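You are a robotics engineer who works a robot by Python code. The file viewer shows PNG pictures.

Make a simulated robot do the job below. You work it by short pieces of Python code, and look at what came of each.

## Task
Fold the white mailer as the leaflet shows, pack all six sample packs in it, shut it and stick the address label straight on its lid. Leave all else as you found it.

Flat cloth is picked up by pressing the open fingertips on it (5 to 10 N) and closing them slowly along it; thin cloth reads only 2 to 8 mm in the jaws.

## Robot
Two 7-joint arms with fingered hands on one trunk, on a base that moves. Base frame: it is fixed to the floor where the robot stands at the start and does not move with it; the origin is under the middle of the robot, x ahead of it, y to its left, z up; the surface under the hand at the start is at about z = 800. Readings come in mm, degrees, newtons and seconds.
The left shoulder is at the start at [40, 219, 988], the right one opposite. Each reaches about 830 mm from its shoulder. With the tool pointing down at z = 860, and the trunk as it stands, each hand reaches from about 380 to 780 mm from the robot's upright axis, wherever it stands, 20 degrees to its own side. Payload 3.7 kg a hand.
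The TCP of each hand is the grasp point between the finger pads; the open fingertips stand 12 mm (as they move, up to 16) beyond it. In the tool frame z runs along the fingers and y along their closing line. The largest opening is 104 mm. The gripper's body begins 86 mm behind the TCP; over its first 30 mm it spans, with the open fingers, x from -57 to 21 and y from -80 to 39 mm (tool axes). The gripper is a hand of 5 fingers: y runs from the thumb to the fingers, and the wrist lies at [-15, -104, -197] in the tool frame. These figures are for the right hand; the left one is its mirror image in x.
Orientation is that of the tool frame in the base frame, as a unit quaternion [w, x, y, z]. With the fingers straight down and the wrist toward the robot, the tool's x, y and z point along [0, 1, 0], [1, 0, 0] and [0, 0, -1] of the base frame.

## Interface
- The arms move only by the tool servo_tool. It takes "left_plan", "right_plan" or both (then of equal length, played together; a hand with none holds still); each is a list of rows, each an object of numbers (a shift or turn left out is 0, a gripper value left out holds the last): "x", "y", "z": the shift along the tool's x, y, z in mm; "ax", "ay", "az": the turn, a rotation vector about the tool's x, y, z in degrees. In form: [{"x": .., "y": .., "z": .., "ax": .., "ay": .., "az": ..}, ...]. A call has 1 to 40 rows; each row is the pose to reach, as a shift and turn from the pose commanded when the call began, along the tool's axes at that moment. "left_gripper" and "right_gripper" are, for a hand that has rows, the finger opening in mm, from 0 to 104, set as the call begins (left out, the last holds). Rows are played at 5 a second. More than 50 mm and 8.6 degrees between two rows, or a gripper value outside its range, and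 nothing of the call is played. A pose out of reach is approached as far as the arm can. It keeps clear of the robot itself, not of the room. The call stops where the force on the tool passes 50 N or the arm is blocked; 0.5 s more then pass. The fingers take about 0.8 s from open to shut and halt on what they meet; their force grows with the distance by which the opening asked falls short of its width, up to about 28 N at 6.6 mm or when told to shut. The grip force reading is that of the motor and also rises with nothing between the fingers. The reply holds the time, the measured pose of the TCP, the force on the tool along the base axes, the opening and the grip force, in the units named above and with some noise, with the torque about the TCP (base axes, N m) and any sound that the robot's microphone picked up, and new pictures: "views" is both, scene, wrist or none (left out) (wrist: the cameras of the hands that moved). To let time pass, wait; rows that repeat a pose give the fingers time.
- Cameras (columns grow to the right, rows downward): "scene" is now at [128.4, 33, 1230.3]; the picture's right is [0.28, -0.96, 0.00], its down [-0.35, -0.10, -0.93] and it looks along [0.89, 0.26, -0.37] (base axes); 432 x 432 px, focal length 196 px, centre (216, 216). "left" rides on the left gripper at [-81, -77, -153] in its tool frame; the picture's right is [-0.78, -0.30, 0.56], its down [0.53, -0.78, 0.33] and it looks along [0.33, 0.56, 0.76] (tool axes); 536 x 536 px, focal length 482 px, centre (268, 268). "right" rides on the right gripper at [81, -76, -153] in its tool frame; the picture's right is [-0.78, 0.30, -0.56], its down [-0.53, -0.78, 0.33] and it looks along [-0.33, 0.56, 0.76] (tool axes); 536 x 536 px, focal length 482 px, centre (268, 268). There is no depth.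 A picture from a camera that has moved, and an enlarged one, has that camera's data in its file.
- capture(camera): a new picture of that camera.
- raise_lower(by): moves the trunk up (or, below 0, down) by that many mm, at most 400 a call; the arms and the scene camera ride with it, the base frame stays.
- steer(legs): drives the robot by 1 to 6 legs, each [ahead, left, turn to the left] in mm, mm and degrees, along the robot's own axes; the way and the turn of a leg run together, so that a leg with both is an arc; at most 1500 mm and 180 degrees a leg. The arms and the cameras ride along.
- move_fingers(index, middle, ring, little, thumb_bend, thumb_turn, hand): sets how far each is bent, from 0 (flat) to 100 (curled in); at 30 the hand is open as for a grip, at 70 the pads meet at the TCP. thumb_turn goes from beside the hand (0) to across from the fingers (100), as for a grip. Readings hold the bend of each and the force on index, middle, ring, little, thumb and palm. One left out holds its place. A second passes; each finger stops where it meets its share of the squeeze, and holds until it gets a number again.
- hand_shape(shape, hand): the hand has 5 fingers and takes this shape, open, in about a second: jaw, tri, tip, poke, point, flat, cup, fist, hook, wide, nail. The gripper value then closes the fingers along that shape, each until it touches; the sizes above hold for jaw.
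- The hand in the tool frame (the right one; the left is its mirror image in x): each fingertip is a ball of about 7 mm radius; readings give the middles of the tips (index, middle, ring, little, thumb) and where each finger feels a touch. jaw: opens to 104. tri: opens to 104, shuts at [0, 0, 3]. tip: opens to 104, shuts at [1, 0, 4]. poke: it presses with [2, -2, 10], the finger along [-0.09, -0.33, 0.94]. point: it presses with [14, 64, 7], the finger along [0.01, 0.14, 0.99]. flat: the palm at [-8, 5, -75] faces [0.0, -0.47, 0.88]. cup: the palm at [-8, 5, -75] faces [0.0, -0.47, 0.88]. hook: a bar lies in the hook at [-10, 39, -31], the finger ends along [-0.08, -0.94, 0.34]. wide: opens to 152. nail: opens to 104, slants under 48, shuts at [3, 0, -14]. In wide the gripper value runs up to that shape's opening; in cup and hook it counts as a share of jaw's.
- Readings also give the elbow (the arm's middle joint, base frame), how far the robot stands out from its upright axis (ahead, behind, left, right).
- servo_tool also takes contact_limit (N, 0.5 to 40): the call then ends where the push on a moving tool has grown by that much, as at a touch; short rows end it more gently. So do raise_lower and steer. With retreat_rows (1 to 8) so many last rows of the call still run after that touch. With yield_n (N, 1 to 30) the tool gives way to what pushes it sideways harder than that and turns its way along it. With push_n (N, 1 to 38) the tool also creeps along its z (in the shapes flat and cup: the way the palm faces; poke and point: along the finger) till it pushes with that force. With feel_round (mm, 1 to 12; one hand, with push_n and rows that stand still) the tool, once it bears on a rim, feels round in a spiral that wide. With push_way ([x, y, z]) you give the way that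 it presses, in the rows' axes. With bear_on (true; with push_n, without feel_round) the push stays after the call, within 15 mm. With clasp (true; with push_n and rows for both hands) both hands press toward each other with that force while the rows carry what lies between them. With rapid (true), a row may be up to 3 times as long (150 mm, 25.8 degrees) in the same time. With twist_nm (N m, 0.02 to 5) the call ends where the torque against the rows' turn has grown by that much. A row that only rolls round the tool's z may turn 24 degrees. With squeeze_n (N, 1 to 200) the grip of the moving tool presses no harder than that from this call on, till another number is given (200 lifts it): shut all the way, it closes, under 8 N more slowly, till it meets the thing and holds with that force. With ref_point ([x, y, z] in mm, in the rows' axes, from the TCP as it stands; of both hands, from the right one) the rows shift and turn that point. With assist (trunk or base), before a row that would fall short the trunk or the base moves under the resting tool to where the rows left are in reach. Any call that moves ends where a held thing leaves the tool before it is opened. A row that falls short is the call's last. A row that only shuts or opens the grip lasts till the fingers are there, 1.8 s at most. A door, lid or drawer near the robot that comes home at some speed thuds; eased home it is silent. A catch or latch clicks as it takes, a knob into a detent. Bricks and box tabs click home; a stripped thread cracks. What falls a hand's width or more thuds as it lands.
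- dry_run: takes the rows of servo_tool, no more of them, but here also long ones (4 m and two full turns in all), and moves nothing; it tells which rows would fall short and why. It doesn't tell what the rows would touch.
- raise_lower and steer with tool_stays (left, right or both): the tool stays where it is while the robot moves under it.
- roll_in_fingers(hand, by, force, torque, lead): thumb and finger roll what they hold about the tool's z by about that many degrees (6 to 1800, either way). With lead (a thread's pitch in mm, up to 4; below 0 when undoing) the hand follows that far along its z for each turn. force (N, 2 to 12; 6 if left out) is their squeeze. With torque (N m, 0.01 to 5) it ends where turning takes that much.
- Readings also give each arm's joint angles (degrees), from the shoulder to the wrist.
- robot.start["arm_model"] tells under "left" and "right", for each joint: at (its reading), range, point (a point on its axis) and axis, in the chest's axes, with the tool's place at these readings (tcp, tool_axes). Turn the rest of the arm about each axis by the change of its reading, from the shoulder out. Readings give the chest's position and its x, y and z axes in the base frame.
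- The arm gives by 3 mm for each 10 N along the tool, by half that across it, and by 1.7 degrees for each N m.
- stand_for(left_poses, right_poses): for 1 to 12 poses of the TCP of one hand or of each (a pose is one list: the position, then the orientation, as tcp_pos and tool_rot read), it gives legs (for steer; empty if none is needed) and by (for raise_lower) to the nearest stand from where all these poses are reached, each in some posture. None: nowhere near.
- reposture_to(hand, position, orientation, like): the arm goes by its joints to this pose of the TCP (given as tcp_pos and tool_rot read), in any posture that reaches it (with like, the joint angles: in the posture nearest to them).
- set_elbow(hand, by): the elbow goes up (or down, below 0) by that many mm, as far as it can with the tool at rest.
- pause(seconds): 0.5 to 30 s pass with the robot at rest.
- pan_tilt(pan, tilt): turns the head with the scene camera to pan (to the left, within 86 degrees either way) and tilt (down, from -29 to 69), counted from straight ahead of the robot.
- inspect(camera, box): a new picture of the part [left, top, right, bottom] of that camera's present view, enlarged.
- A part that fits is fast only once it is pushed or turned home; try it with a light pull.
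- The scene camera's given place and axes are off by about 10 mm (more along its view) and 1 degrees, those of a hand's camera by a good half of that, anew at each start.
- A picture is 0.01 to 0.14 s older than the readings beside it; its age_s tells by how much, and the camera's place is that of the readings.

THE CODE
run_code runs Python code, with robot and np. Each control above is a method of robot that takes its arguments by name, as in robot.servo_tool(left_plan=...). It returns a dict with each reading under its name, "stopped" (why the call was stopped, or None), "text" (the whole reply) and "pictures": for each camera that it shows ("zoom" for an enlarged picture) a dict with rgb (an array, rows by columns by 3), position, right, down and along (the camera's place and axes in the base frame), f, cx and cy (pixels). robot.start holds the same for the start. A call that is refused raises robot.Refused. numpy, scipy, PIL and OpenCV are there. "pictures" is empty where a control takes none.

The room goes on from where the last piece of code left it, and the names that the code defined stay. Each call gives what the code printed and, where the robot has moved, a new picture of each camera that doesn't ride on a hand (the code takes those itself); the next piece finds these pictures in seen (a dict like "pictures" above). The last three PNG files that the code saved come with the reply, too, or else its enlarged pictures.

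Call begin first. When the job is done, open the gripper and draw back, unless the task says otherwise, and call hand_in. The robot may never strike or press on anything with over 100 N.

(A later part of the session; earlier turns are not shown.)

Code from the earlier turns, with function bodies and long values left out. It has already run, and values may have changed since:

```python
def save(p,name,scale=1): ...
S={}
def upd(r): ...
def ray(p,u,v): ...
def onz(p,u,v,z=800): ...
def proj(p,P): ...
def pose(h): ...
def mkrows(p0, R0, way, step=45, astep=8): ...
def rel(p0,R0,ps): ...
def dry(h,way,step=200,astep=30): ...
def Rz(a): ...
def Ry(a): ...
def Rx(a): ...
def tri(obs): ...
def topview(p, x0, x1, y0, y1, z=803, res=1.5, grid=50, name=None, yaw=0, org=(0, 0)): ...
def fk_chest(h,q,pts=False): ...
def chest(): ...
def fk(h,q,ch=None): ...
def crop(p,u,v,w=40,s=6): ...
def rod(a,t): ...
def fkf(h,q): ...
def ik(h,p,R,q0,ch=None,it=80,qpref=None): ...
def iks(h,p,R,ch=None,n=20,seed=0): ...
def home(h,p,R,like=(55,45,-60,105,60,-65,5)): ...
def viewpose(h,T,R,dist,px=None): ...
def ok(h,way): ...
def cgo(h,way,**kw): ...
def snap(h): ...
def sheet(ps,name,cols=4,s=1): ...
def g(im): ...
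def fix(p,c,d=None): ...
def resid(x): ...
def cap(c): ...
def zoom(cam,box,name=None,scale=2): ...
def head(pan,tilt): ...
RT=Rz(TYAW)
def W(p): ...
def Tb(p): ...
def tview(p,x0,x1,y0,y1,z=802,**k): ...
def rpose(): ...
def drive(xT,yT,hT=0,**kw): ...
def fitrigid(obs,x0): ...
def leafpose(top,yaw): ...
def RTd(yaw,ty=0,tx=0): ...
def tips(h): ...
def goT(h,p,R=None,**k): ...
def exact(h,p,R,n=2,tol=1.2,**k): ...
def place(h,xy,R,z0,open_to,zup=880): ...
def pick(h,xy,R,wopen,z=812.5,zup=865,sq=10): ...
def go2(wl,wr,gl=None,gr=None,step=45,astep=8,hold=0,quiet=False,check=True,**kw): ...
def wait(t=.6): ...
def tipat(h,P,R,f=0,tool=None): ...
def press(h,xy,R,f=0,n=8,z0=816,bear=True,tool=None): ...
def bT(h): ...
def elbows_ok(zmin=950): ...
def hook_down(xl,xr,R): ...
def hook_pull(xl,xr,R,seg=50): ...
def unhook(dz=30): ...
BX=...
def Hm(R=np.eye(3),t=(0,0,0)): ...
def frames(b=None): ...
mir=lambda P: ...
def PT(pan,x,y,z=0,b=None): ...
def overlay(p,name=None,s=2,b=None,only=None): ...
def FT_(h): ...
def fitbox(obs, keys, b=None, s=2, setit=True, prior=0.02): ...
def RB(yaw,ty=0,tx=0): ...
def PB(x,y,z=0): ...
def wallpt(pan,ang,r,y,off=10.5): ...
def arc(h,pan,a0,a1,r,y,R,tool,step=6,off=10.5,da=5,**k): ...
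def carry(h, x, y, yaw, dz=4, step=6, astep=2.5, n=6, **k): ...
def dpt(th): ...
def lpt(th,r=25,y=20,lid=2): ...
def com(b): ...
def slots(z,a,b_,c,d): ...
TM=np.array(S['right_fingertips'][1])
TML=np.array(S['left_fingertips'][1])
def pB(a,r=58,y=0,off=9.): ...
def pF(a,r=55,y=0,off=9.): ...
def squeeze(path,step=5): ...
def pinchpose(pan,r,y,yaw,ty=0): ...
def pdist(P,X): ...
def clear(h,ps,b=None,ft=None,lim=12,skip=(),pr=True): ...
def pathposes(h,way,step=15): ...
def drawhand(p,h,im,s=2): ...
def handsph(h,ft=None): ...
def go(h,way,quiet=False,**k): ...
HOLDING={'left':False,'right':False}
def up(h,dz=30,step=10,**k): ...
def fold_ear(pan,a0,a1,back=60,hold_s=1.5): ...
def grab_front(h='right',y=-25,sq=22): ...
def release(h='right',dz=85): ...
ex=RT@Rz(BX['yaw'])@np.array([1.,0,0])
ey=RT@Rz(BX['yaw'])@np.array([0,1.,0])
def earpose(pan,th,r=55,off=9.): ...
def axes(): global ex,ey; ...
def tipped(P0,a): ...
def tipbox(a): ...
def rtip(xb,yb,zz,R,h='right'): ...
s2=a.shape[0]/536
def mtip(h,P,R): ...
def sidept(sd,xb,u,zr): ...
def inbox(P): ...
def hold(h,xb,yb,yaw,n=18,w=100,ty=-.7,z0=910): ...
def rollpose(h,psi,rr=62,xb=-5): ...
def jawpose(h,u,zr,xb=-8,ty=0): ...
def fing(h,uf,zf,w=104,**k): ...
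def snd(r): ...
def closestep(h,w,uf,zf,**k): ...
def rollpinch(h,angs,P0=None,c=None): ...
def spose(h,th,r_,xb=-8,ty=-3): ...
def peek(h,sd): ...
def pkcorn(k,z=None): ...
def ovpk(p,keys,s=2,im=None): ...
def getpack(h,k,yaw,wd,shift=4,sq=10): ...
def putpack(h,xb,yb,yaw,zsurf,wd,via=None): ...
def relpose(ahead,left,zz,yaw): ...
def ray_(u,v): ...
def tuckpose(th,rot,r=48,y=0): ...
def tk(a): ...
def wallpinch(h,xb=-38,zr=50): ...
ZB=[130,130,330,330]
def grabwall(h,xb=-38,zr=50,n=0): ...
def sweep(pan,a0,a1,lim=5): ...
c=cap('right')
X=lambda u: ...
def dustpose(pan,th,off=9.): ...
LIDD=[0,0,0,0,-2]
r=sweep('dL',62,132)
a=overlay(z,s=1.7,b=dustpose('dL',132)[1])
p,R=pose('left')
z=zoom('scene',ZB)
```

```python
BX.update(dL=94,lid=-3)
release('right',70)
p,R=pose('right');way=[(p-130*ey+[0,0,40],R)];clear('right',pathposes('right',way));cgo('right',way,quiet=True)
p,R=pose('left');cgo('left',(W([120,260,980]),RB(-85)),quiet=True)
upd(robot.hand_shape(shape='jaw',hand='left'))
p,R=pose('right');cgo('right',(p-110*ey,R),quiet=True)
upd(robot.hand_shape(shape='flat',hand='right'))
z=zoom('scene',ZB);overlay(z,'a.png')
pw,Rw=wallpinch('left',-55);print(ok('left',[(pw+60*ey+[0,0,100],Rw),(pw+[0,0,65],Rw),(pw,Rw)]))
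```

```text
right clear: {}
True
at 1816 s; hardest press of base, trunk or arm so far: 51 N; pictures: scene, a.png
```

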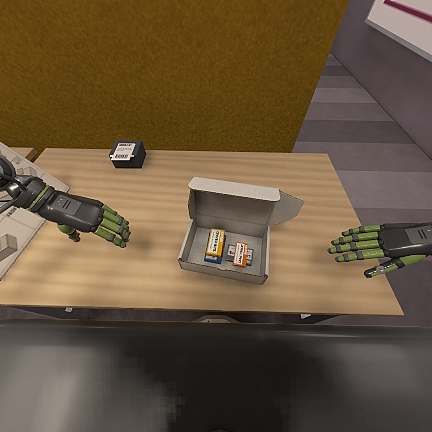

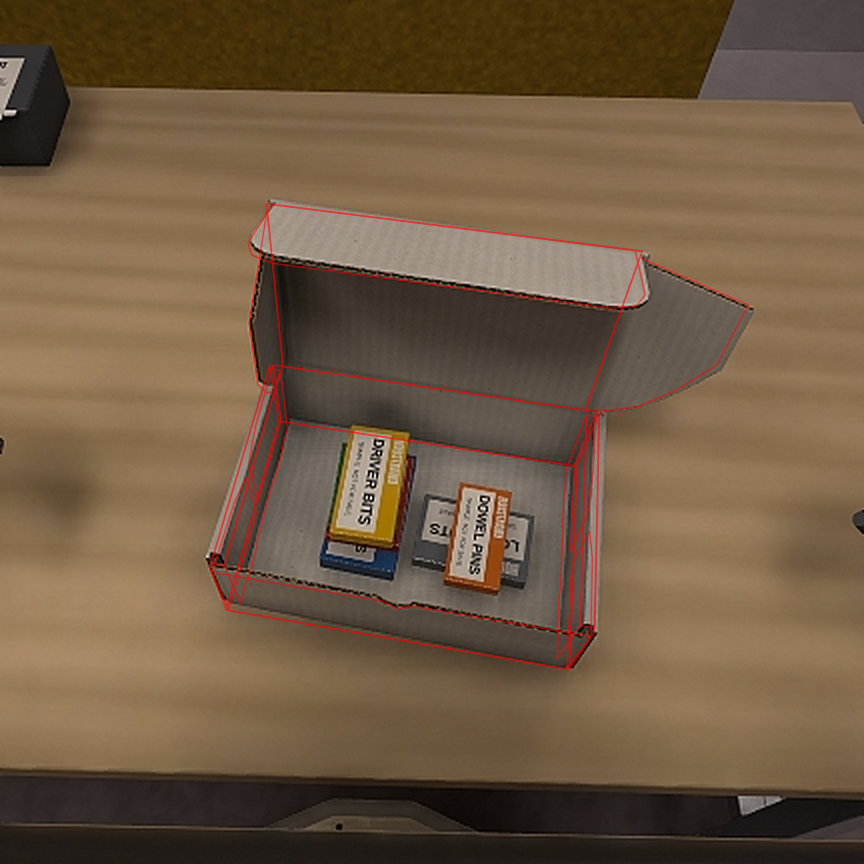

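```python
fitbox([(z,'F',79.5,-122,213,567),(z,'F',79.5,122,591,636),(z,'lid',158,114,269,201),(z,'lid',158,-114,646,255),(z,'dR',72,127,754,309),(z,'B',79.5,-122,602,413),(z,'dL',72,-127,250,317),(z,'dL',72,-69,257,380)],['x','y','yaw','lid','dL','dR']);axes()
LIDD=[0,9,11,6,1]
ps=[dustpose('dR',a) for a in np.linspace(-36,130,16)]
p0,R0=ps[0][0]
appr=[(p0-110*ey-60*ex,RB(100,-3)),(p0-60*ey,R0),(p0,R0)]
clear('right',pathposes('right',appr));print(ok('right',appr+[p[0] for p in ps]))
grabwall('left',xb=-55)
cgo('right',appr[:2],quiet=True);r=cgo('right',appr[2:],step=8,contact_limit=3)
z=zoom('scene',ZB);overlay(z,'a.png')
```

```text
{'x': 173.9, 'y': -55.5, 'yaw': -9.4, 'lid': -2.8, 'dL': 92.1, 'dR': 1.4} res mm [0.3 0.7 2.  1.4 0.4 1.5 1.7 0.4]
right clear: {}
True
left clear: {}
left clear: {}
left t=1825.2 T=[137.2  73.3 853.5] F=[-3.4 -0.6  1.3] w=0.2 ff=[12.1, 5.0, 3.8, 2.3, 23.1, 0.0] elbow=[  -3.  411. 1024.] 
left t=1825.9 T=[138.2  73.7 853.9] F=[-4.8 -0.1  5.6] w=0.2 ff=[11.7, 4.7, 4.1, 3.9, 24.3, 0.0] elbow=[  -5.  406. 1027.] 
right t=1830.3 T=[ 285.7 -334.7  932. ] F=[ 0.3 -0.4 -0.5] w=96.0 ff=[0.0, 0.1, 0.0, 0.1, 0.0, 0.1] elbow=[  43. -505. 1167.]
at 1830 s; hardest press of base, trunk or arm so far: 51 N; pictures: scene, a.png
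```

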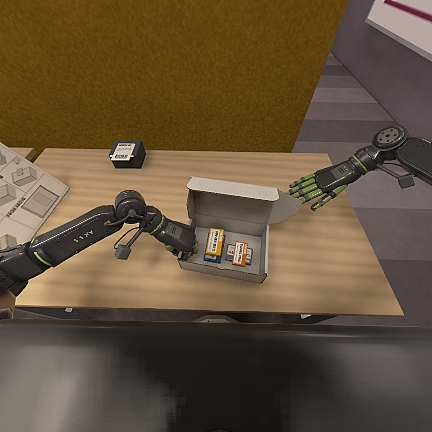

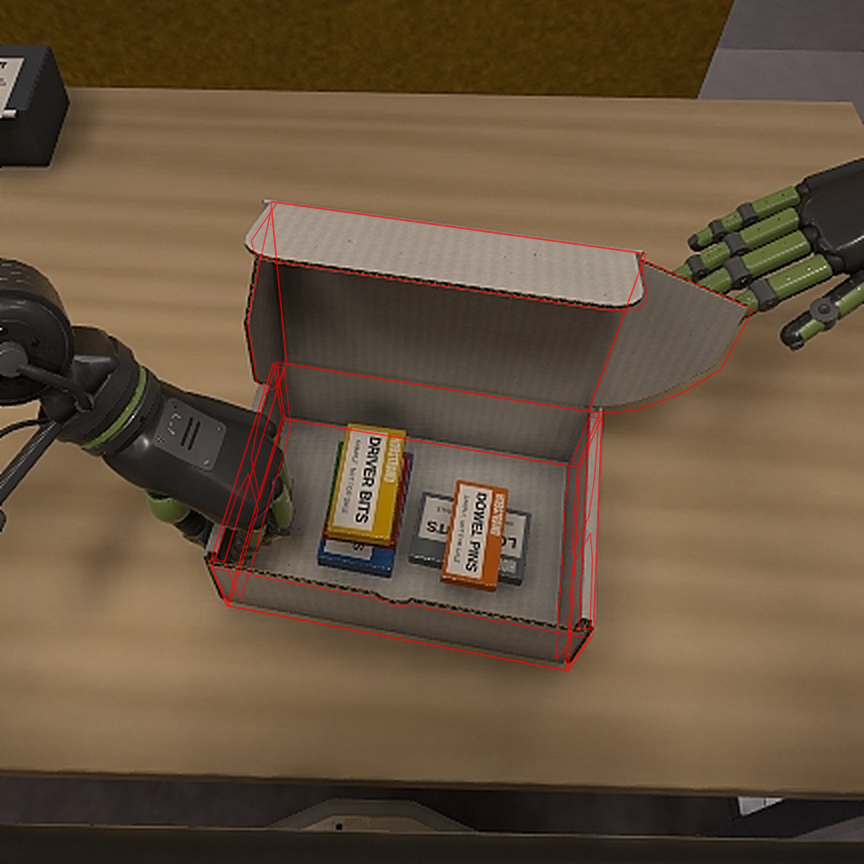

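```python
BX.update(y=-53.5,yaw=-8.8);axes()
r=sweep('dR',-36,60)
z=zoom('scene',ZB);a=overlay(z,s=1.7,b=dustpose('dR',60)[1])
if not r['stopped']:
    r=sweep('dR',60,112)
z=zoom('scene',ZB);sheet([a,overlay(z,s=1.7,b=dustpose('dR',112)[1])],'a.png')
```

```text
right t=1836.4 T=[ 170.  -308.   934.9] F=[ 2. -1. -1.] w=0.3 ff=[0.0, 2.3, 0.0, 0.0, 0.0, 0.0] elbow=[ -70. -556. 1185.] 
right t=1840.4 T=[ 133.4 -248.2  948.1] F=[-0.3 -0.7  1.5] w=0.3 ff=[0.0, 1.1, 0.1, 0.0, 0.1, 0.1] elbow=[-104. -564. 1197.]
at 1840 s; hardest press of base, trunk or arm so far: 51 N; pictures: scene, a.png
```

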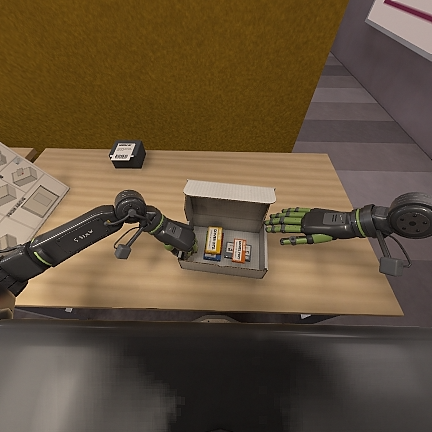

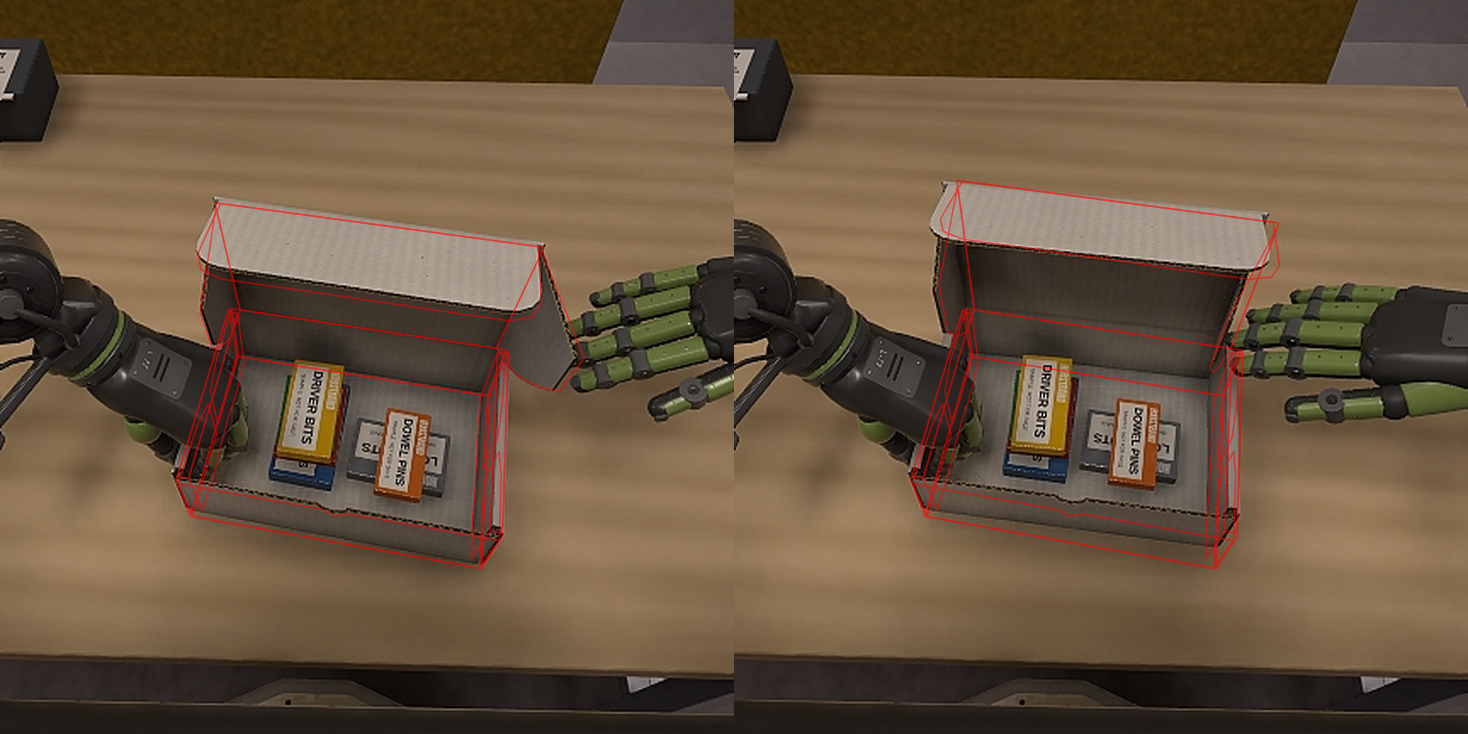

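```python
p,R=pose('right');cgo('right',(p-55*ey,R),step=12,quiet=True)
print(bT('left'))
p,R=pose('left');go('left',(p-[0,0,3.5],R),hold=3)
z=zoom('scene',ZB);overlay(z,'a.png',b=dict(BX,dR=80))
```

```text
left t=1842.5 T=[141.7  74.8 852.2] F=[0.5 0.7 4.3] w=0.2 ff=[12.7, 2.1, 2.7, 5.3, 24.1, 0.0] elbow=[  -5.  411. 1028.] 
left t=1843.4 T=[141.1  73.8 852.5] F=[ 0.7  1.6 11.4] w=0.2 ff=[12.8, 2.3, 2.9, 5.5, 26.0, 0.0] elbow=[  -5.  409. 1026.]
at 1843 s; hardest press of base, trunk or arm so far: 51 N; pictures: scene, a.png
```

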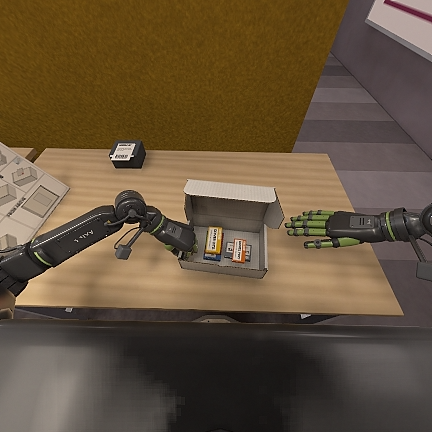

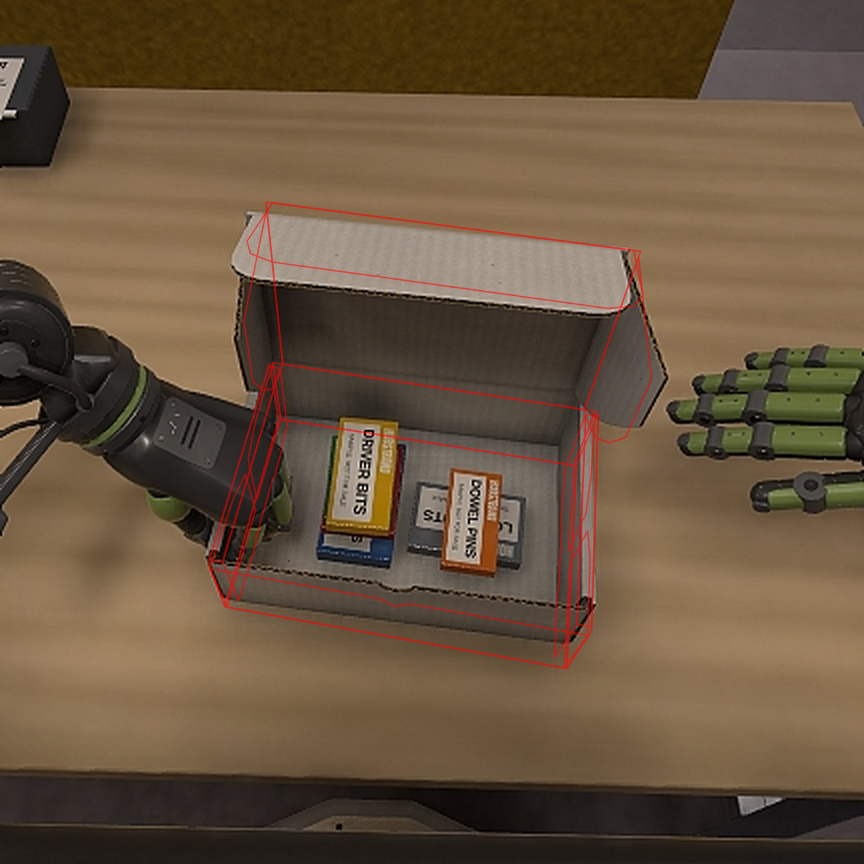

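```python
BX.update(dR=65,yaw=-5,lid=4)
fitbox([(z,'F',79.5,-122,213,562),(z,'F',79.5,122,589,610),(z,'lid',158,114,247,214),(z,'lid',158,-114,626,250),(z,'dR',72,127,666,380),(z,'dR',72,69,642,426),(z,'dL',72,-127,235,335),(z,'dL',72,-69,247,392),(z,'base',82,-115,558,444),(z,'base',-82,-124,570,641)],['x','y','yaw','lid','dL','dR']);axes()
LIDD=[0,0,0,0,-3]
def dustpose(pan,th,off=9.):
    h='left' if pan[1]=='L' else 'right';sg=1 if h=='left' else -1
    r=np.interp(th,[30,90,130],[54,50,48]);hh=np.interp(th,[30,90],[74,84])
    lid=BX['lid']+np.interp(th,[-10,25,60,90,130],LIDD)
    b=dict(BX,**{pan:th,'lid':lid});yaw=np.interp(th,[-20,30,130],[-112,-112,-66]);R=RB(sg*yaw,-3)
    return tipat(h,PT(pan,r,-sg*hh,-off,b),R,tool=TML if h=='left' else TM),b
cgo('right',dustpose('dR',50)[0],step=10,quiet=True)
r=sweep('dR',50,105)
z=zoom('scene',ZB);a=overlay(z,s=1.7,b=dustpose('dR',105)[1])
r=sweep('dR',105,130);wait(1)
z=zoom('scene',ZB);sheet([a,overlay(z,s=1.7,b=dustpose('dR',130)[1])],'a.png')
```

```text
{'x': 185.8, 'y': -51.6, 'yaw': -5.9, 'lid': 3.6, 'dL': 91.8, 'dR': 67.2} res mm [0.5 1.2 1.5 1.  1.7 1.  2.7 1.2 1.4 2.2]
right t=1849.8 T=[ 163.5 -261.3  942.5] F=[-1.6 -2.1 -0.1] w=0.3 ff=[0.0, 1.9, 0.1, 0.0, 0.0, 0.0] elbow=[ -75. -559. 1191.] 
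right t=1851.6 T=[ 155.5 -228.7  944.7] F=[-1.3 -2.3  0.1] w=0.3 ff=[0.1, 1.9, 0.0, 0.1, 0.1, 0.0] elbow=[ -72. -559. 1188.]
at 1853 s; hardest press of base, trunk or arm so far: 51 N; pictures: scene, a.png
```

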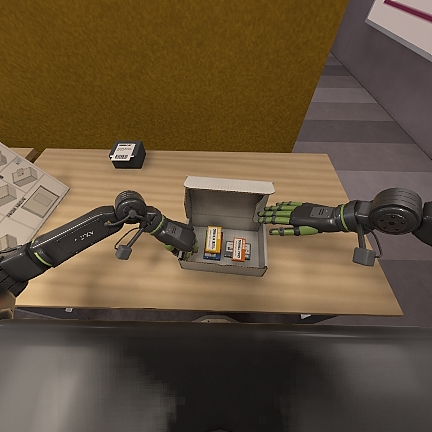

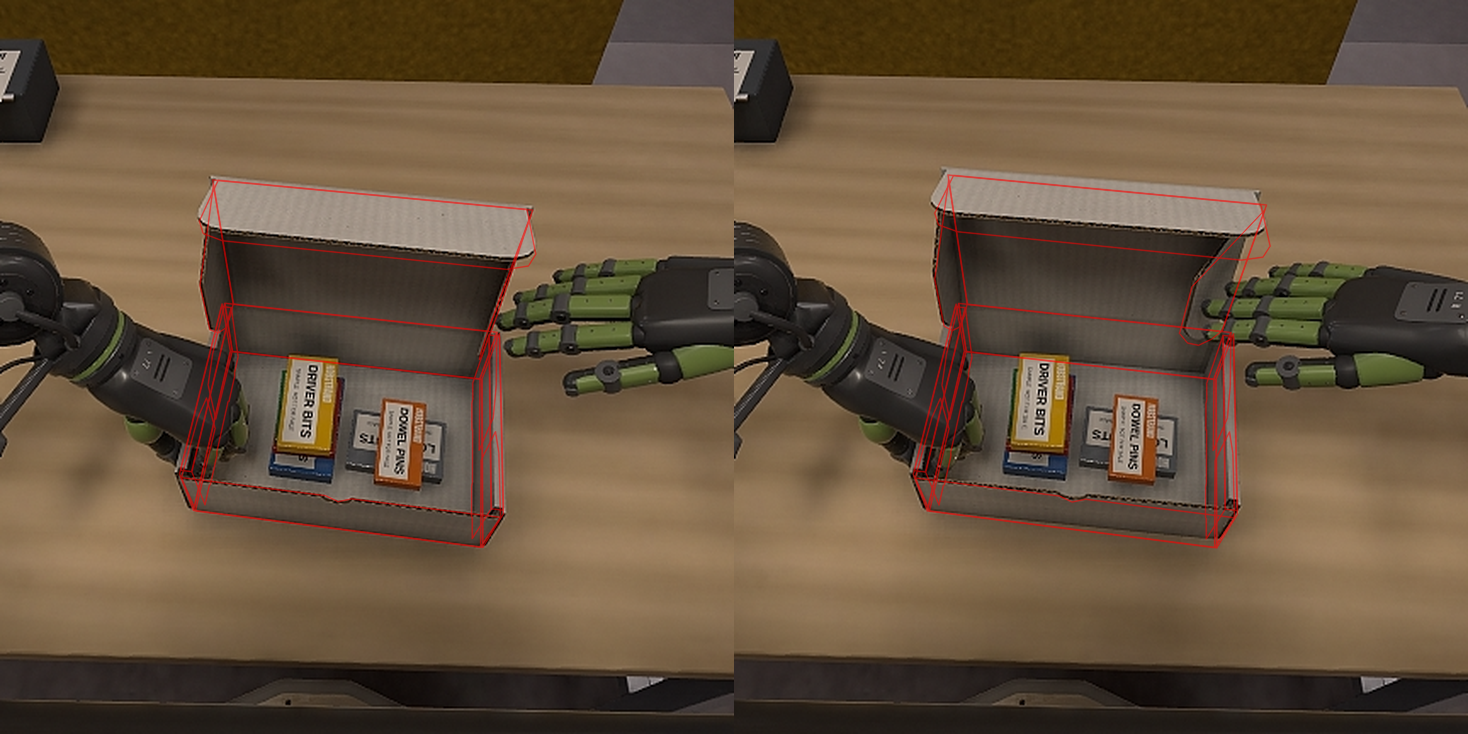

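```python
r=cgo('right',dustpose('dR',136)[0],step=5,contact_limit=4);wait(1)
cgo('right',[dustpose('dR',a_)[0] for a_ in(120,105,90,70)],step=10,quiet=True)
p,R=pose('right');cgo('right',(p-70*ey,R),quiet=True)
BX.update(dR=93,lid=2,yaw=-4.8,x=189);axes()
HOLDING['left']=False;p,R=pose('left');go('left',(p+[0,0,1],R),grip=45,hold=8,quiet=True)
way=[(p+[0,0,55],R),(p+[0,0,70]+100*ey,R)];clear('left',pathposes('left',way));go('left',way,step=15,quiet=True)
z=zoom('scene',[160,160,290,290]);overlay(z,'a.png')
```

```text
right t=1853.5 T=[ 160.  -225.   944.3] F=[-0.6 -0.8 -0.2] w=0.3 ff=[0.0, 1.6, 0.1, 0.0, 0.1, 0.1] elbow=[ -66. -556. 1184.] 
left clear: {'f0-F': (6, 0), 'f0tip-F': (9, 0), 'palm-dL': (10, 4)}
at 1863 s; hardest press of base, trunk or arm so far: 51 N; pictures: scene, a.png
```

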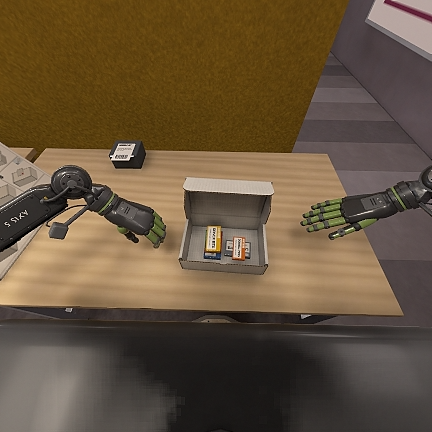

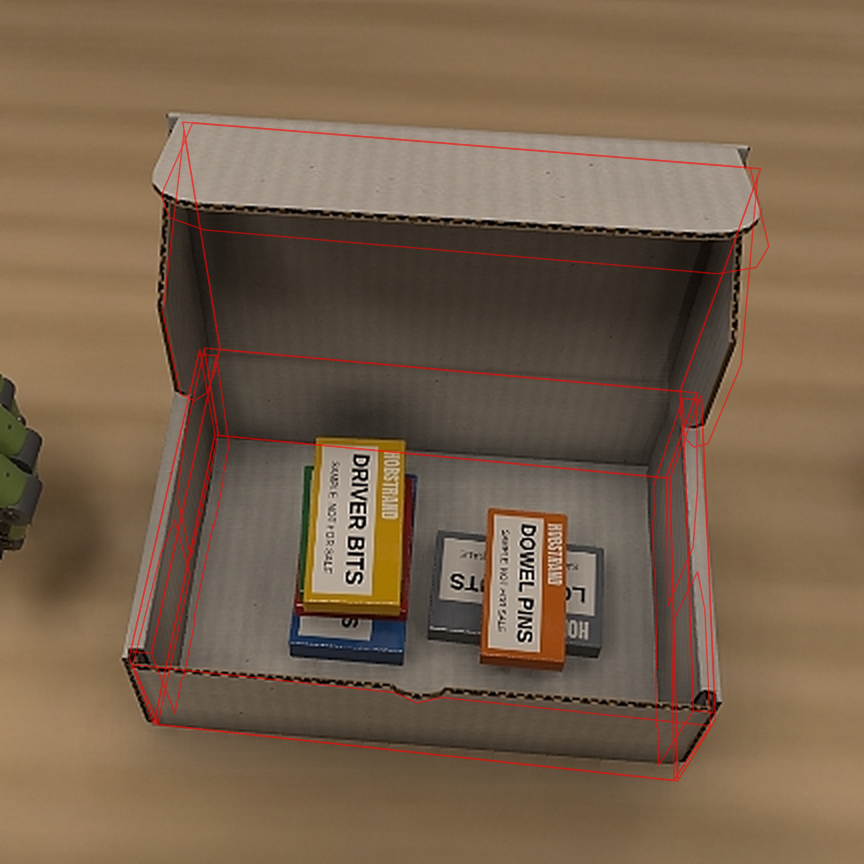

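```python
fitbox([(z,'F',79.5,-122,133,662),(z,'F',79.5,122,712,706),(z,'lid',158,114,172,117),(z,'lid',158,-114,744,151),(z,'dL',72,-127,162,301),(z,'dL',72,-69,181,392),(z,'dR',72,127,733,340),(z,'dR',72,69,701,425),(z,'base',82,115,216,434),(z,'base',82,-115,649,465),(z,'tuck',75,90,198,204),(z,'tuck',75,-90,700,236)],['x','y','yaw','lid','dL','dR','tuck']);axes()
overlay(z,'a.png')
print(inbox(PT('dL',72,-69,-3)),inbox(PT('dR',72,69,-3)))
for uv in[(147,650),(694,691),(190,398),(682,428)]: print(inbox(Tb(onz(z,uv[0]/2,uv[1]/2,802.5+83))))
```

```text
{'x': 193.3, 'y': -48.9, 'yaw': -3.1, 'lid': 1.0, 'dL': 94.1, 'dR': 92.5, 'tuck': 69.9} res mm [0.8 1.6 1.  1.  1.3 1.5 0.5 0.5 3.  3.6 0.8 3.4]
[ 11.4 111.8 148.5] [  11.3 -113.9  148.5]
[-79.5 115.9  83. ]
[ -79.2 -115.6   83. ]
[ 50.2 118.2  83. ]
[  52.2 -118.1   83. ]
at 1863 s; hardest press of base, trunk or arm so far: 51 N; pictures: a.png
```

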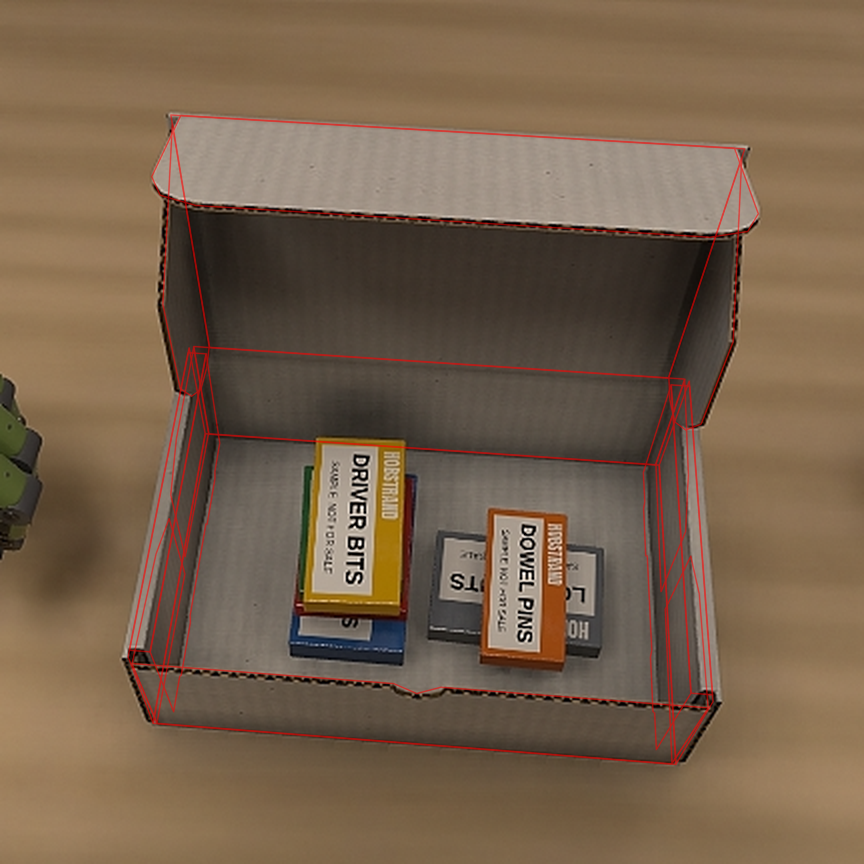

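```python
up('left',120,step=30);up('right',100,step=30)
drive(-390,10)
def tuckpush(phi,th,r=52,y=-25,yaw=22,off=9.5):
    b=dict(BX,lid=phi,tuck=th);R=RB(yaw,0)
    # tuck frame y is along +y of the box
    return tipat('right',PT('tuck',r,y,-off,b),R,f=1),b
def lidpress(phi,hh=55,y=25,off=11.):
    b=dict(BX,lid=phi);R=RB(-90,0)
    return tipat('left',PT('lid',hh,y,-off,b),R,tool=[-6,7,4.]),b
seq=[(1,55),(1,70),(3,82),(8,90)]+[(a,92) for a in range(15,51,7)]+[(54,100),(57,106),(62,106),(68,104)]
ps=[tuckpush(a,t,r=np.interp(a,[0,60],[55,47])) for a,t in seq]
clear('right',[p[0] for p in ps],b=[p[1] for p in ps])
p0,R0=ps[0][0];appr=[(p0+[0,0,40]-80*ey-60*ex,R0),(p0+[0,0,10],R0)]
clear('right',pathposes('right',appr));print(ok('right',appr+[p[0] for p in ps]))
pl=[lidpress(a) for a in(35,50,60,70,80,90)]
ftc=np.array([[-6,7,4],[11,7,4],[27,8,0],[42,10,-12],[0,-8,3.]])
clear('left',[p[0] for p in pl[1:]],b=[p[1] for p in pl[1:]],ft=ftc)
print(ok('left',[(pl[1][0][0]+[0,0,100]+150*ey,pl[0][0][1])]+[p[0] for p in pl]))
ZB=[170,100,320,250];z=zoom('scene',ZB);overlay(z,'a.png')
```

```text
robot T [-387.2   12.1] 0.1 None [430.0, 312.0, 570.0, 594.0]
right clear: {'f0tip-tuck': (-6, 0), 'f1tip-tuck': (-1, 0), 'f2tip-tuck': (-1, 13), 'f1-tuck': (0, 0), 'f0-tuck': (5, 0), 'f2-tuck': (5, 0), 'f3tip-tuck': (7, 0), 'f1tip-F': (10, 13)}
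right clear: {}
True
left clear: {'f0tip-lid': (1, 4), 'thtip-lid': (1, 4), 'f1tip-lid': (1, 4), 'f2tip-lid': (6, 4), 'f0-lid': (8, 0), 'f1-lid': (11, 4)}
NO: left hand would fall short: row 2, 3, 4, 5, 6, 7, 8 (row 2: the arm is stretched; short by 15.0 mm and 0.0 degrees; no clear posture reaches the last pose from here; it does with the base 100.0 mm ahead and 0.0 to the left; it does with the tool turned by [18.0, -24.0, 0.0] degrees about the base axes; with assist the robot looks for a place from which the rows are in reach)
False
at 1869 s; hardest press of base, trunk or arm so far: 51 N; pictures: scene, a.png
```

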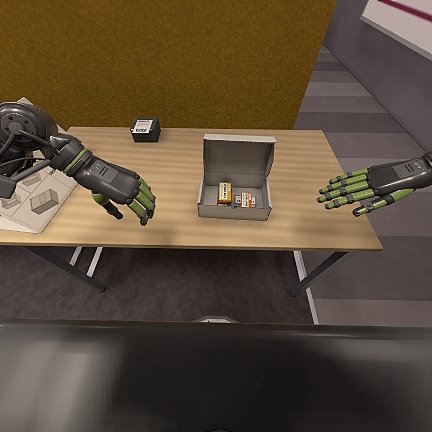

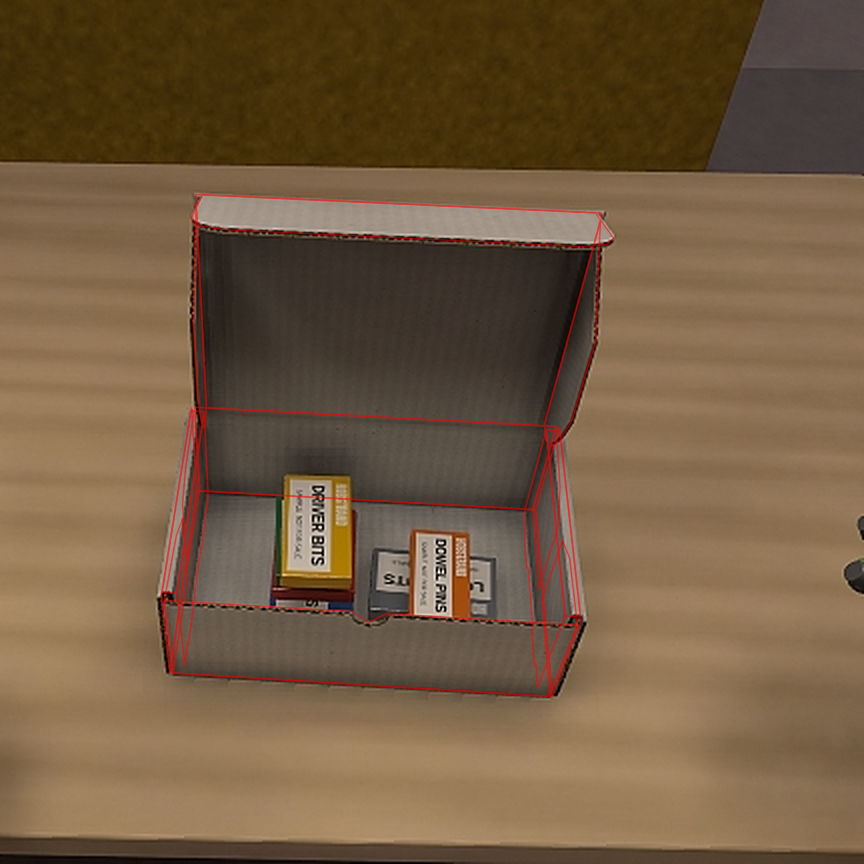

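```python
drive(-345,0)
def onpanel(pan,r,y,R,ft,b,ref=1,gap=0.,idx=(0,1,2)):
    # pose at which the nearest of the tips idx just touches the panel's outer face, tip ref lying over (r,y)
    F=frames(b)[pan];n=RT@F[:3,2];ft=np.array(ft,float)
    p=W((F@np.array([r,y,-9.5-gap,1.]))[:3])-R@ft[ref]
    d=max((R@(ft[i]-ft[ref]))@n for i in idx)
    return (p-d*n,R)
def tuckpush(phi,th,y=-25,gap=0):
    b=dict(BX,lid=phi,tuck=th);R=RB(np.interp(phi,[0,50],[12,22]),np.interp(phi,[0,40],[12,0]))
    return onpanel('tuck',np.interp(phi,[0,60],[53,46]),y,R,FTR,b,gap=gap),b
def lidpress(phi,hh=55,y=25,gap=0):
    b=dict(BX,lid=phi);return onpanel('lid',hh,y,RB(-72,0),ftc,b,ref=0,gap=gap,idx=(0,1,2,4)),b
FTR=S['right_fingertips']
seq=[(1,70),(2,77),(4,84),(8,90)]+[(a,92) for a in range(15,51,7)]+[(54,100),(57,106),(62,106),(68,104)]
ps=[tuckpush(a,t) for a,t in seq]
clear('right',[p[0] for p in ps],b=[p[1] for p in ps])
p0,R0=tuckpush(1,70,gap=12)[0];appr=[(p0+[0,0,30]-120*ey-60*ex,R0),(p0+[0,0,20],R0),(p0,R0)]
clear('right',pathposes('right',appr));okr=ok('right',appr+[p[0] for p in ps])
pl=[lidpress(a) for a in(40,50,60,70,80,90)]
clear('left',[p[0] for p in pl[1:]],b=[p[1] for p in pl[1:]],ft=ftc)
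okl=ok('left',[(pl[1][0][0]+[0,0,100]+150*ey,pl[0][0][1])]+[p[0] for p in pl]);print(okr,okl)
if okr and okl: go('right',appr,step=25,quiet=True)
ZB=[160,100,320,260];z=zoom('scene',ZB);overlay(z,'a.png')
```

```text
robot T [-342.7   -5.6] 0.1 None [432.0, 310.0, 569.0, 595.0]
right clear: {'f1tip-tuck': (-1, 0), 'f2tip-tuck': (-1, 12), 'f0tip-tuck': (2, 0), 'f1-tuck': (8, 0), 'f0-tuck': (11, 0), 'f1tip-F': (11, 13), 'f2-tuck': (12, 13)}
right clear: {'f1tip-tuck': (11, 26)}
left clear: {'f0tip-lid': (-1, 0), 'f1tip-lid': (0, 4), 'thtip-lid': (0, 4), 'f2tip-lid': (4, 4), 'th-lid': (8, 0), 'f0-lid': (9, 0), 'f1-lid': (9, 4)}
True True
at 1875 s; hardest press of base, trunk or arm so far: 51 N; pictures: scene, a.png
```

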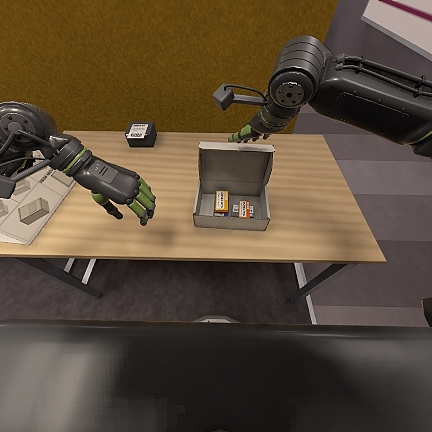

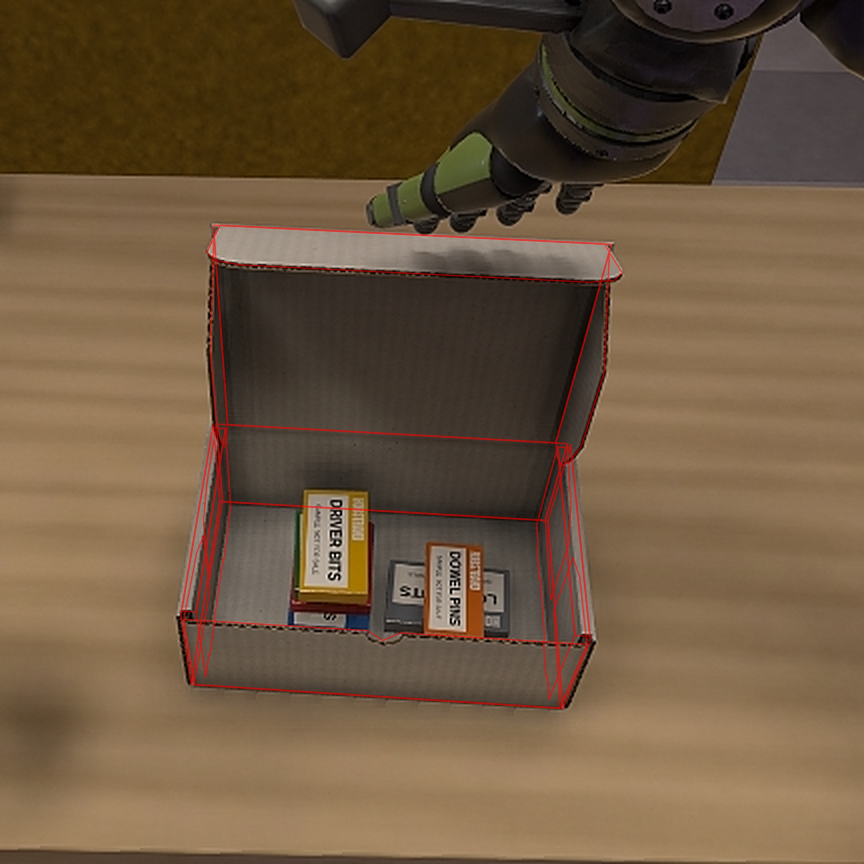

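```python
for yaw,ty,d in((-100,-35,430),(-95,-35,430),(-90,-35,450),(-80,-30,450)):
    Rv=RB(yaw,ty);pv=viewpose('left',W(PB(10,0,130)),Rv,d)
    if ok('left',(pv,Rv)): break
print(yaw,Tb(pv));clear('left',pathposes('left',(pv,Rv)));go('left',(pv,Rv),grip=0,quiet=True)
def shot(b,name='a.png'):
    global z,c
    z=zoom('scene',ZB);c=cap('left');sheet([overlay(z,s=1.7,b=b),overlay(c,s=s2,b=b)],name)
r=go('right',[tuckpush(a,t)[0] for a,t in seq[:6]],step=5,astep=3,contact_limit=7)
shot(dict(BX,lid=22,tuck=92))
```

```text
NO: left hand would fall short: row 2 (row 2: the arm is stretched; short by 74.0 mm and 8.0 degrees; no clear posture reaches the last pose from here; it does with the base 200.0 mm ahead and 0.0 to the left; with assist the robot looks for a place from which the rows are in reach)
NO: left hand would fall short: row 2 (row 2: the arm is stretched; short by 45.0 mm and 5.0 degrees; no clear posture reaches the last pose from here; it does with the base 100.0 mm ahead and 0.0 to the left and the trunk moved by -150.0; it does with the tool turned by [17.0, -22.0, 12.0] degrees about the base axes; with assist the robot looks for a place from which the rows are in reach)
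NO: left hand would fall short: row 2 (row 2: the arm is stretched; short by 19.0 mm and 2.0 degrees; no clear posture reaches the last pose from here; it does with the base 100.0 mm ahead and 0.0 to the left; it does with the tool turned by [18.0, -20.0, 12.0] degrees about the base axes; with assist the robot looks for a place from which the rows are in reach)
-80 [ 213.8  224.2 1012. ]
left clear: {}
right t=1882.5 T=[  59.2  -85.9 1010.7] F=[ 0.  -0.5  2.2] w=0.3 ff=[0.1, 1.9, 0.0, 0.0, 0.1, 0.0] elbow=[ -50. -413. 1201.]
at 1883 s; hardest press of base, trunk or arm so far: 51 N; pictures: scene, a.png
```

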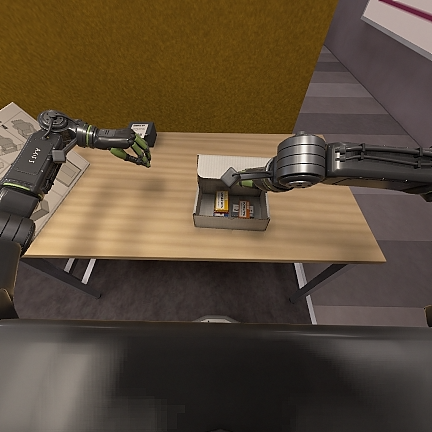

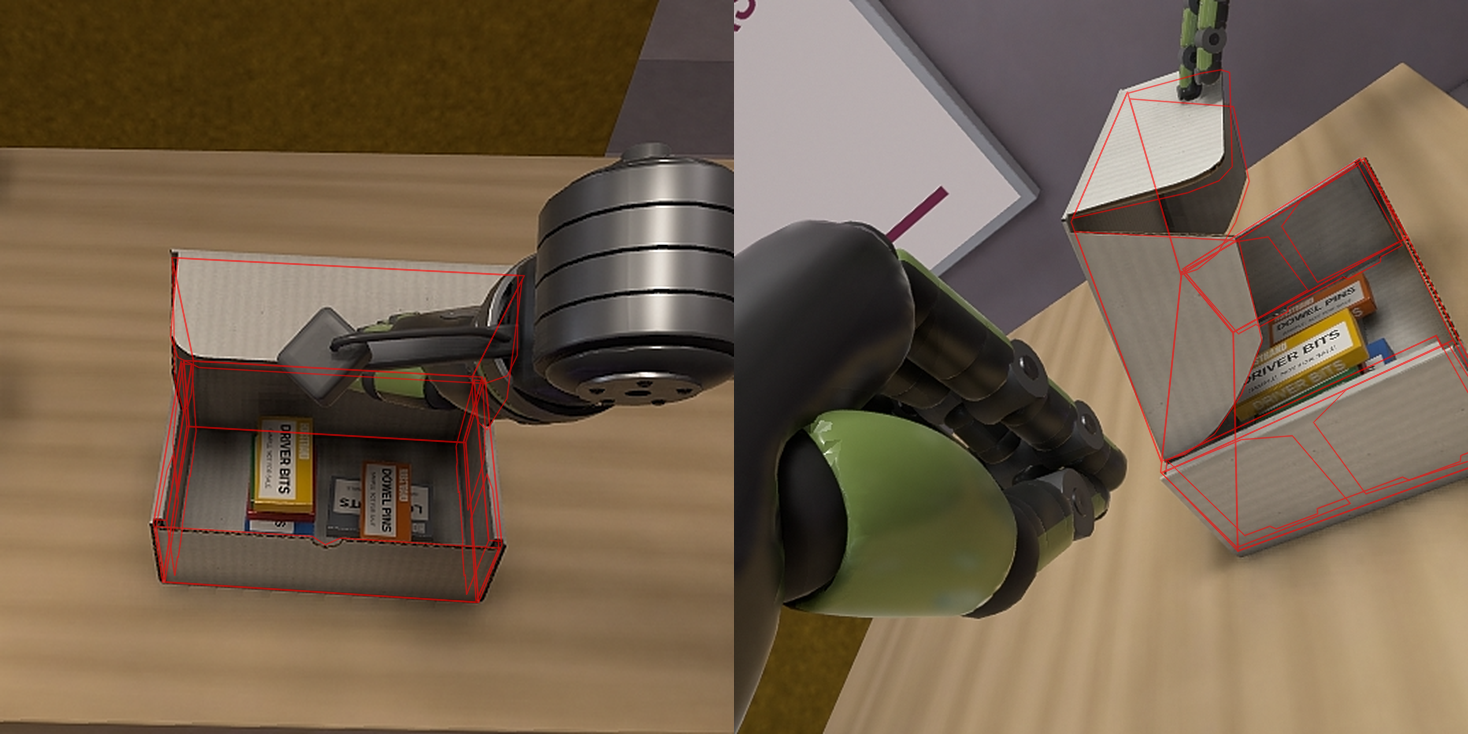

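```python
r=go('right',[tuckpush(a,93)[0] for a in(29,36)],step=5,astep=3,contact_limit=4)
z=zoom('scene',ZB);c=cap('left');a=overlay(c,s=s2,b=dict(BX,lid=36,tuck=92))
if not r['stopped']: r=go('right',[tuckpush(a_,94)[0] for a_ in(43,50)],step=5,astep=3,contact_limit=4)
shot(dict(BX,lid=50,tuck=92));save(a,'b.png')
```

```text
right t=1885.0 T=[ 34.9 -89.3 973. ] F=[-0.4 -0.1  3.3] w=0.3 ff=[0.1, 2.3, 0.0, 0.0, 0.0, 0.0] elbow=[ -60. -425. 1176.] 
right t=1887.3 T=[ 16.3 -95.7 934.7] F=[ 0.7 -0.2  0.4] w=0.3 ff=[0.0, 0.1, 0.0, 0.1, 0.0, 0.1] elbow=[ -75. -437. 1153.]
at 1887 s; hardest press of base, trunk or arm so far: 51 N; pictures: scene, a.png, b.png
```

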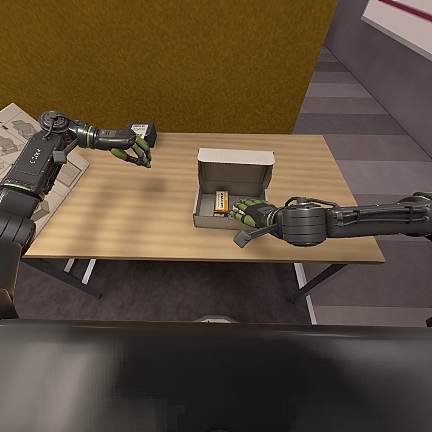

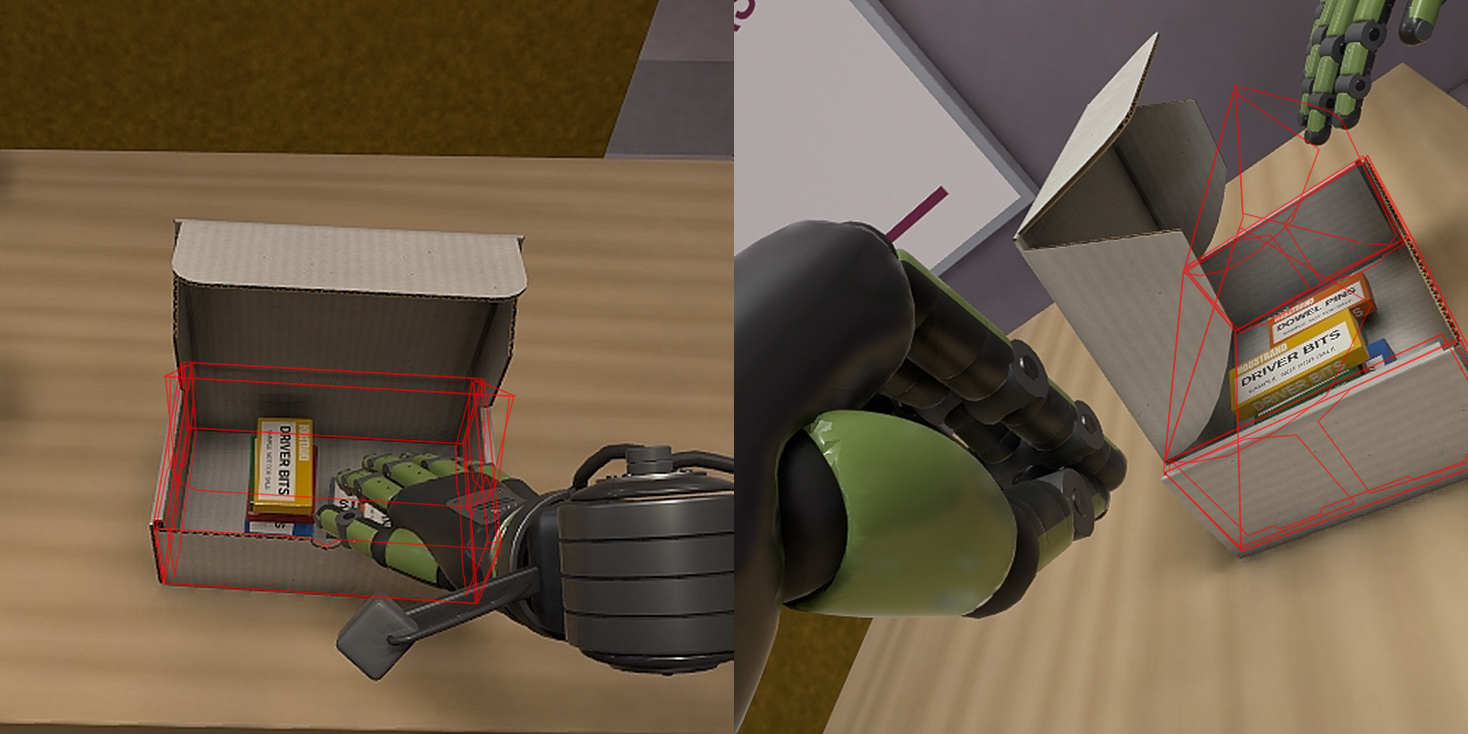

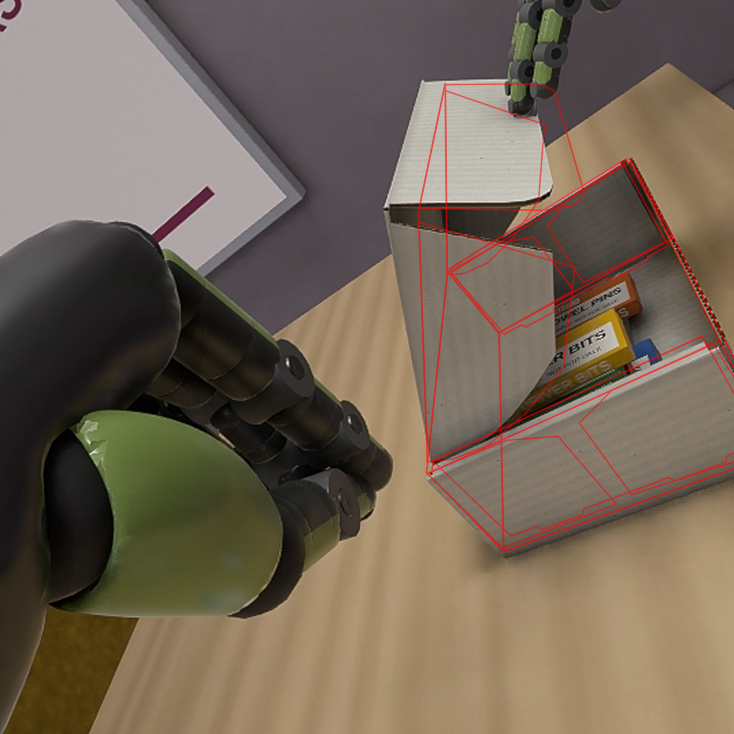

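```python
BX.update(lid=6,tuck=72)
fitbox([(z,'F',79.5,-122,157,528,1.7),(z,'lid',158,114,177,221,1.7),(z,'lid',158,-114,522,238,1.7),(z,'tuck',75,90,197,286,1.7),(z,'tuck',75,-90,497,302,1.7),(c,'lid',158,114,X(1018),236,s2),(c,'dL',72,-127,X(1184),232,s2),(c,'F',79.5,122,X(1362),159,s2),(c,'dR',72,127,X(1196),101,s2)],['x','y','yaw','lid','tuck']);axes()
p,R=pose('right');cgo('right',(p+[0,0,20]-40*ey,R),quiet=True)
cgo('left',(W([90,360,1050]),RTd(-60)),quiet=True)
x,y,hd=rpose();upd(robot.steer(legs=[[0,0,-22.]]));print(rpose(),bT('left'),bT('right'))
def lidpress(phi,hh=90,y=40,gap=0):
    b=dict(BX,lid=phi);return onpanel('lid',hh,y,RB(-90,0),ftc,b,ref=0,gap=gap,idx=(0,1,2,4)),b
pl=[lidpress(a) for a in(6,15,25,35,50,60,70,80,90)]
for p_,b_ in pl[:5]: clear('left',[p_],b=b_,ft=ftc)
print(ok('left',[(pl[0][0][0]+[0,0,0]+40*ex+200*ey,pl[0][0][1])]+[p[0] for p in pl]))
head(22,55);z=zoom('scene',ZB);overlay(z,'a.png')
```

```text
{'x': 195.6, 'y': -49.1, 'yaw': -2.6, 'lid': 11.7, 'tuck': 72.2} res mm [0.9 1.3 0.6 1.8 0.7 2.2 0.5 1.3 0.5]
[-24.4  91.2 -26.8] left t=1891.3 T=[ 192.7  177.3 1051.9] F=[-0.4 -0.4  0.1] w=0.0 ff=[0.1, 0.0, 0.0, 0.0, 0.0, 0.0] elbow=[ -37.  443. 1163.]  right t=1891.3 T=[ -60.5 -257.2  954. ] F=[ 0.7 -0.4  0.1] w=0.3 ff=[0.0, 0.0, 0.0, 0.1, 0.1, 0.0] elbow=[-307. -527. 1172.] 
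left clear: {'th-lid': (-3, 0), 'f0-lid': (-2, 0), 'f0tip-lid': (-1, 0), 'th-tuck': (-1, 0), 'palm-lid': (2, 0), 'palm-tuck': (2, 0), 'f0-tuck': (3, 0), 'thtip-lid': (5, 0)}
left clear: {'f0tip-lid': (-1, 0), 'f0-lid': (0, 0), 'th-lid': (4, 0), 'thtip-lid': (5, 0), 'th-tuck': (9, 0), 'palm-lid': (11, 0), 'palm-tuck': (12, 0)}
left clear: {'f0tip-lid': (0, 0), 'f0-lid': (2, 0), 'thtip-lid': (4, 0), 'th-lid': (7, 0)}
left clear: {'f0tip-lid': (-1, 0), 'f0-lid': (4, 0), 'thtip-lid': (4, 0), 'th-lid': (10, 0)}
left clear: {'f0tip-lid': (-1, 0), 'thtip-lid': (3, 0), 'f0-lid': (6, 0), 'f1tip-lid': (11, 0)}
True
at 1893 s; hardest press of base, trunk or arm so far: 51 N; pictures: scene, a.png
```

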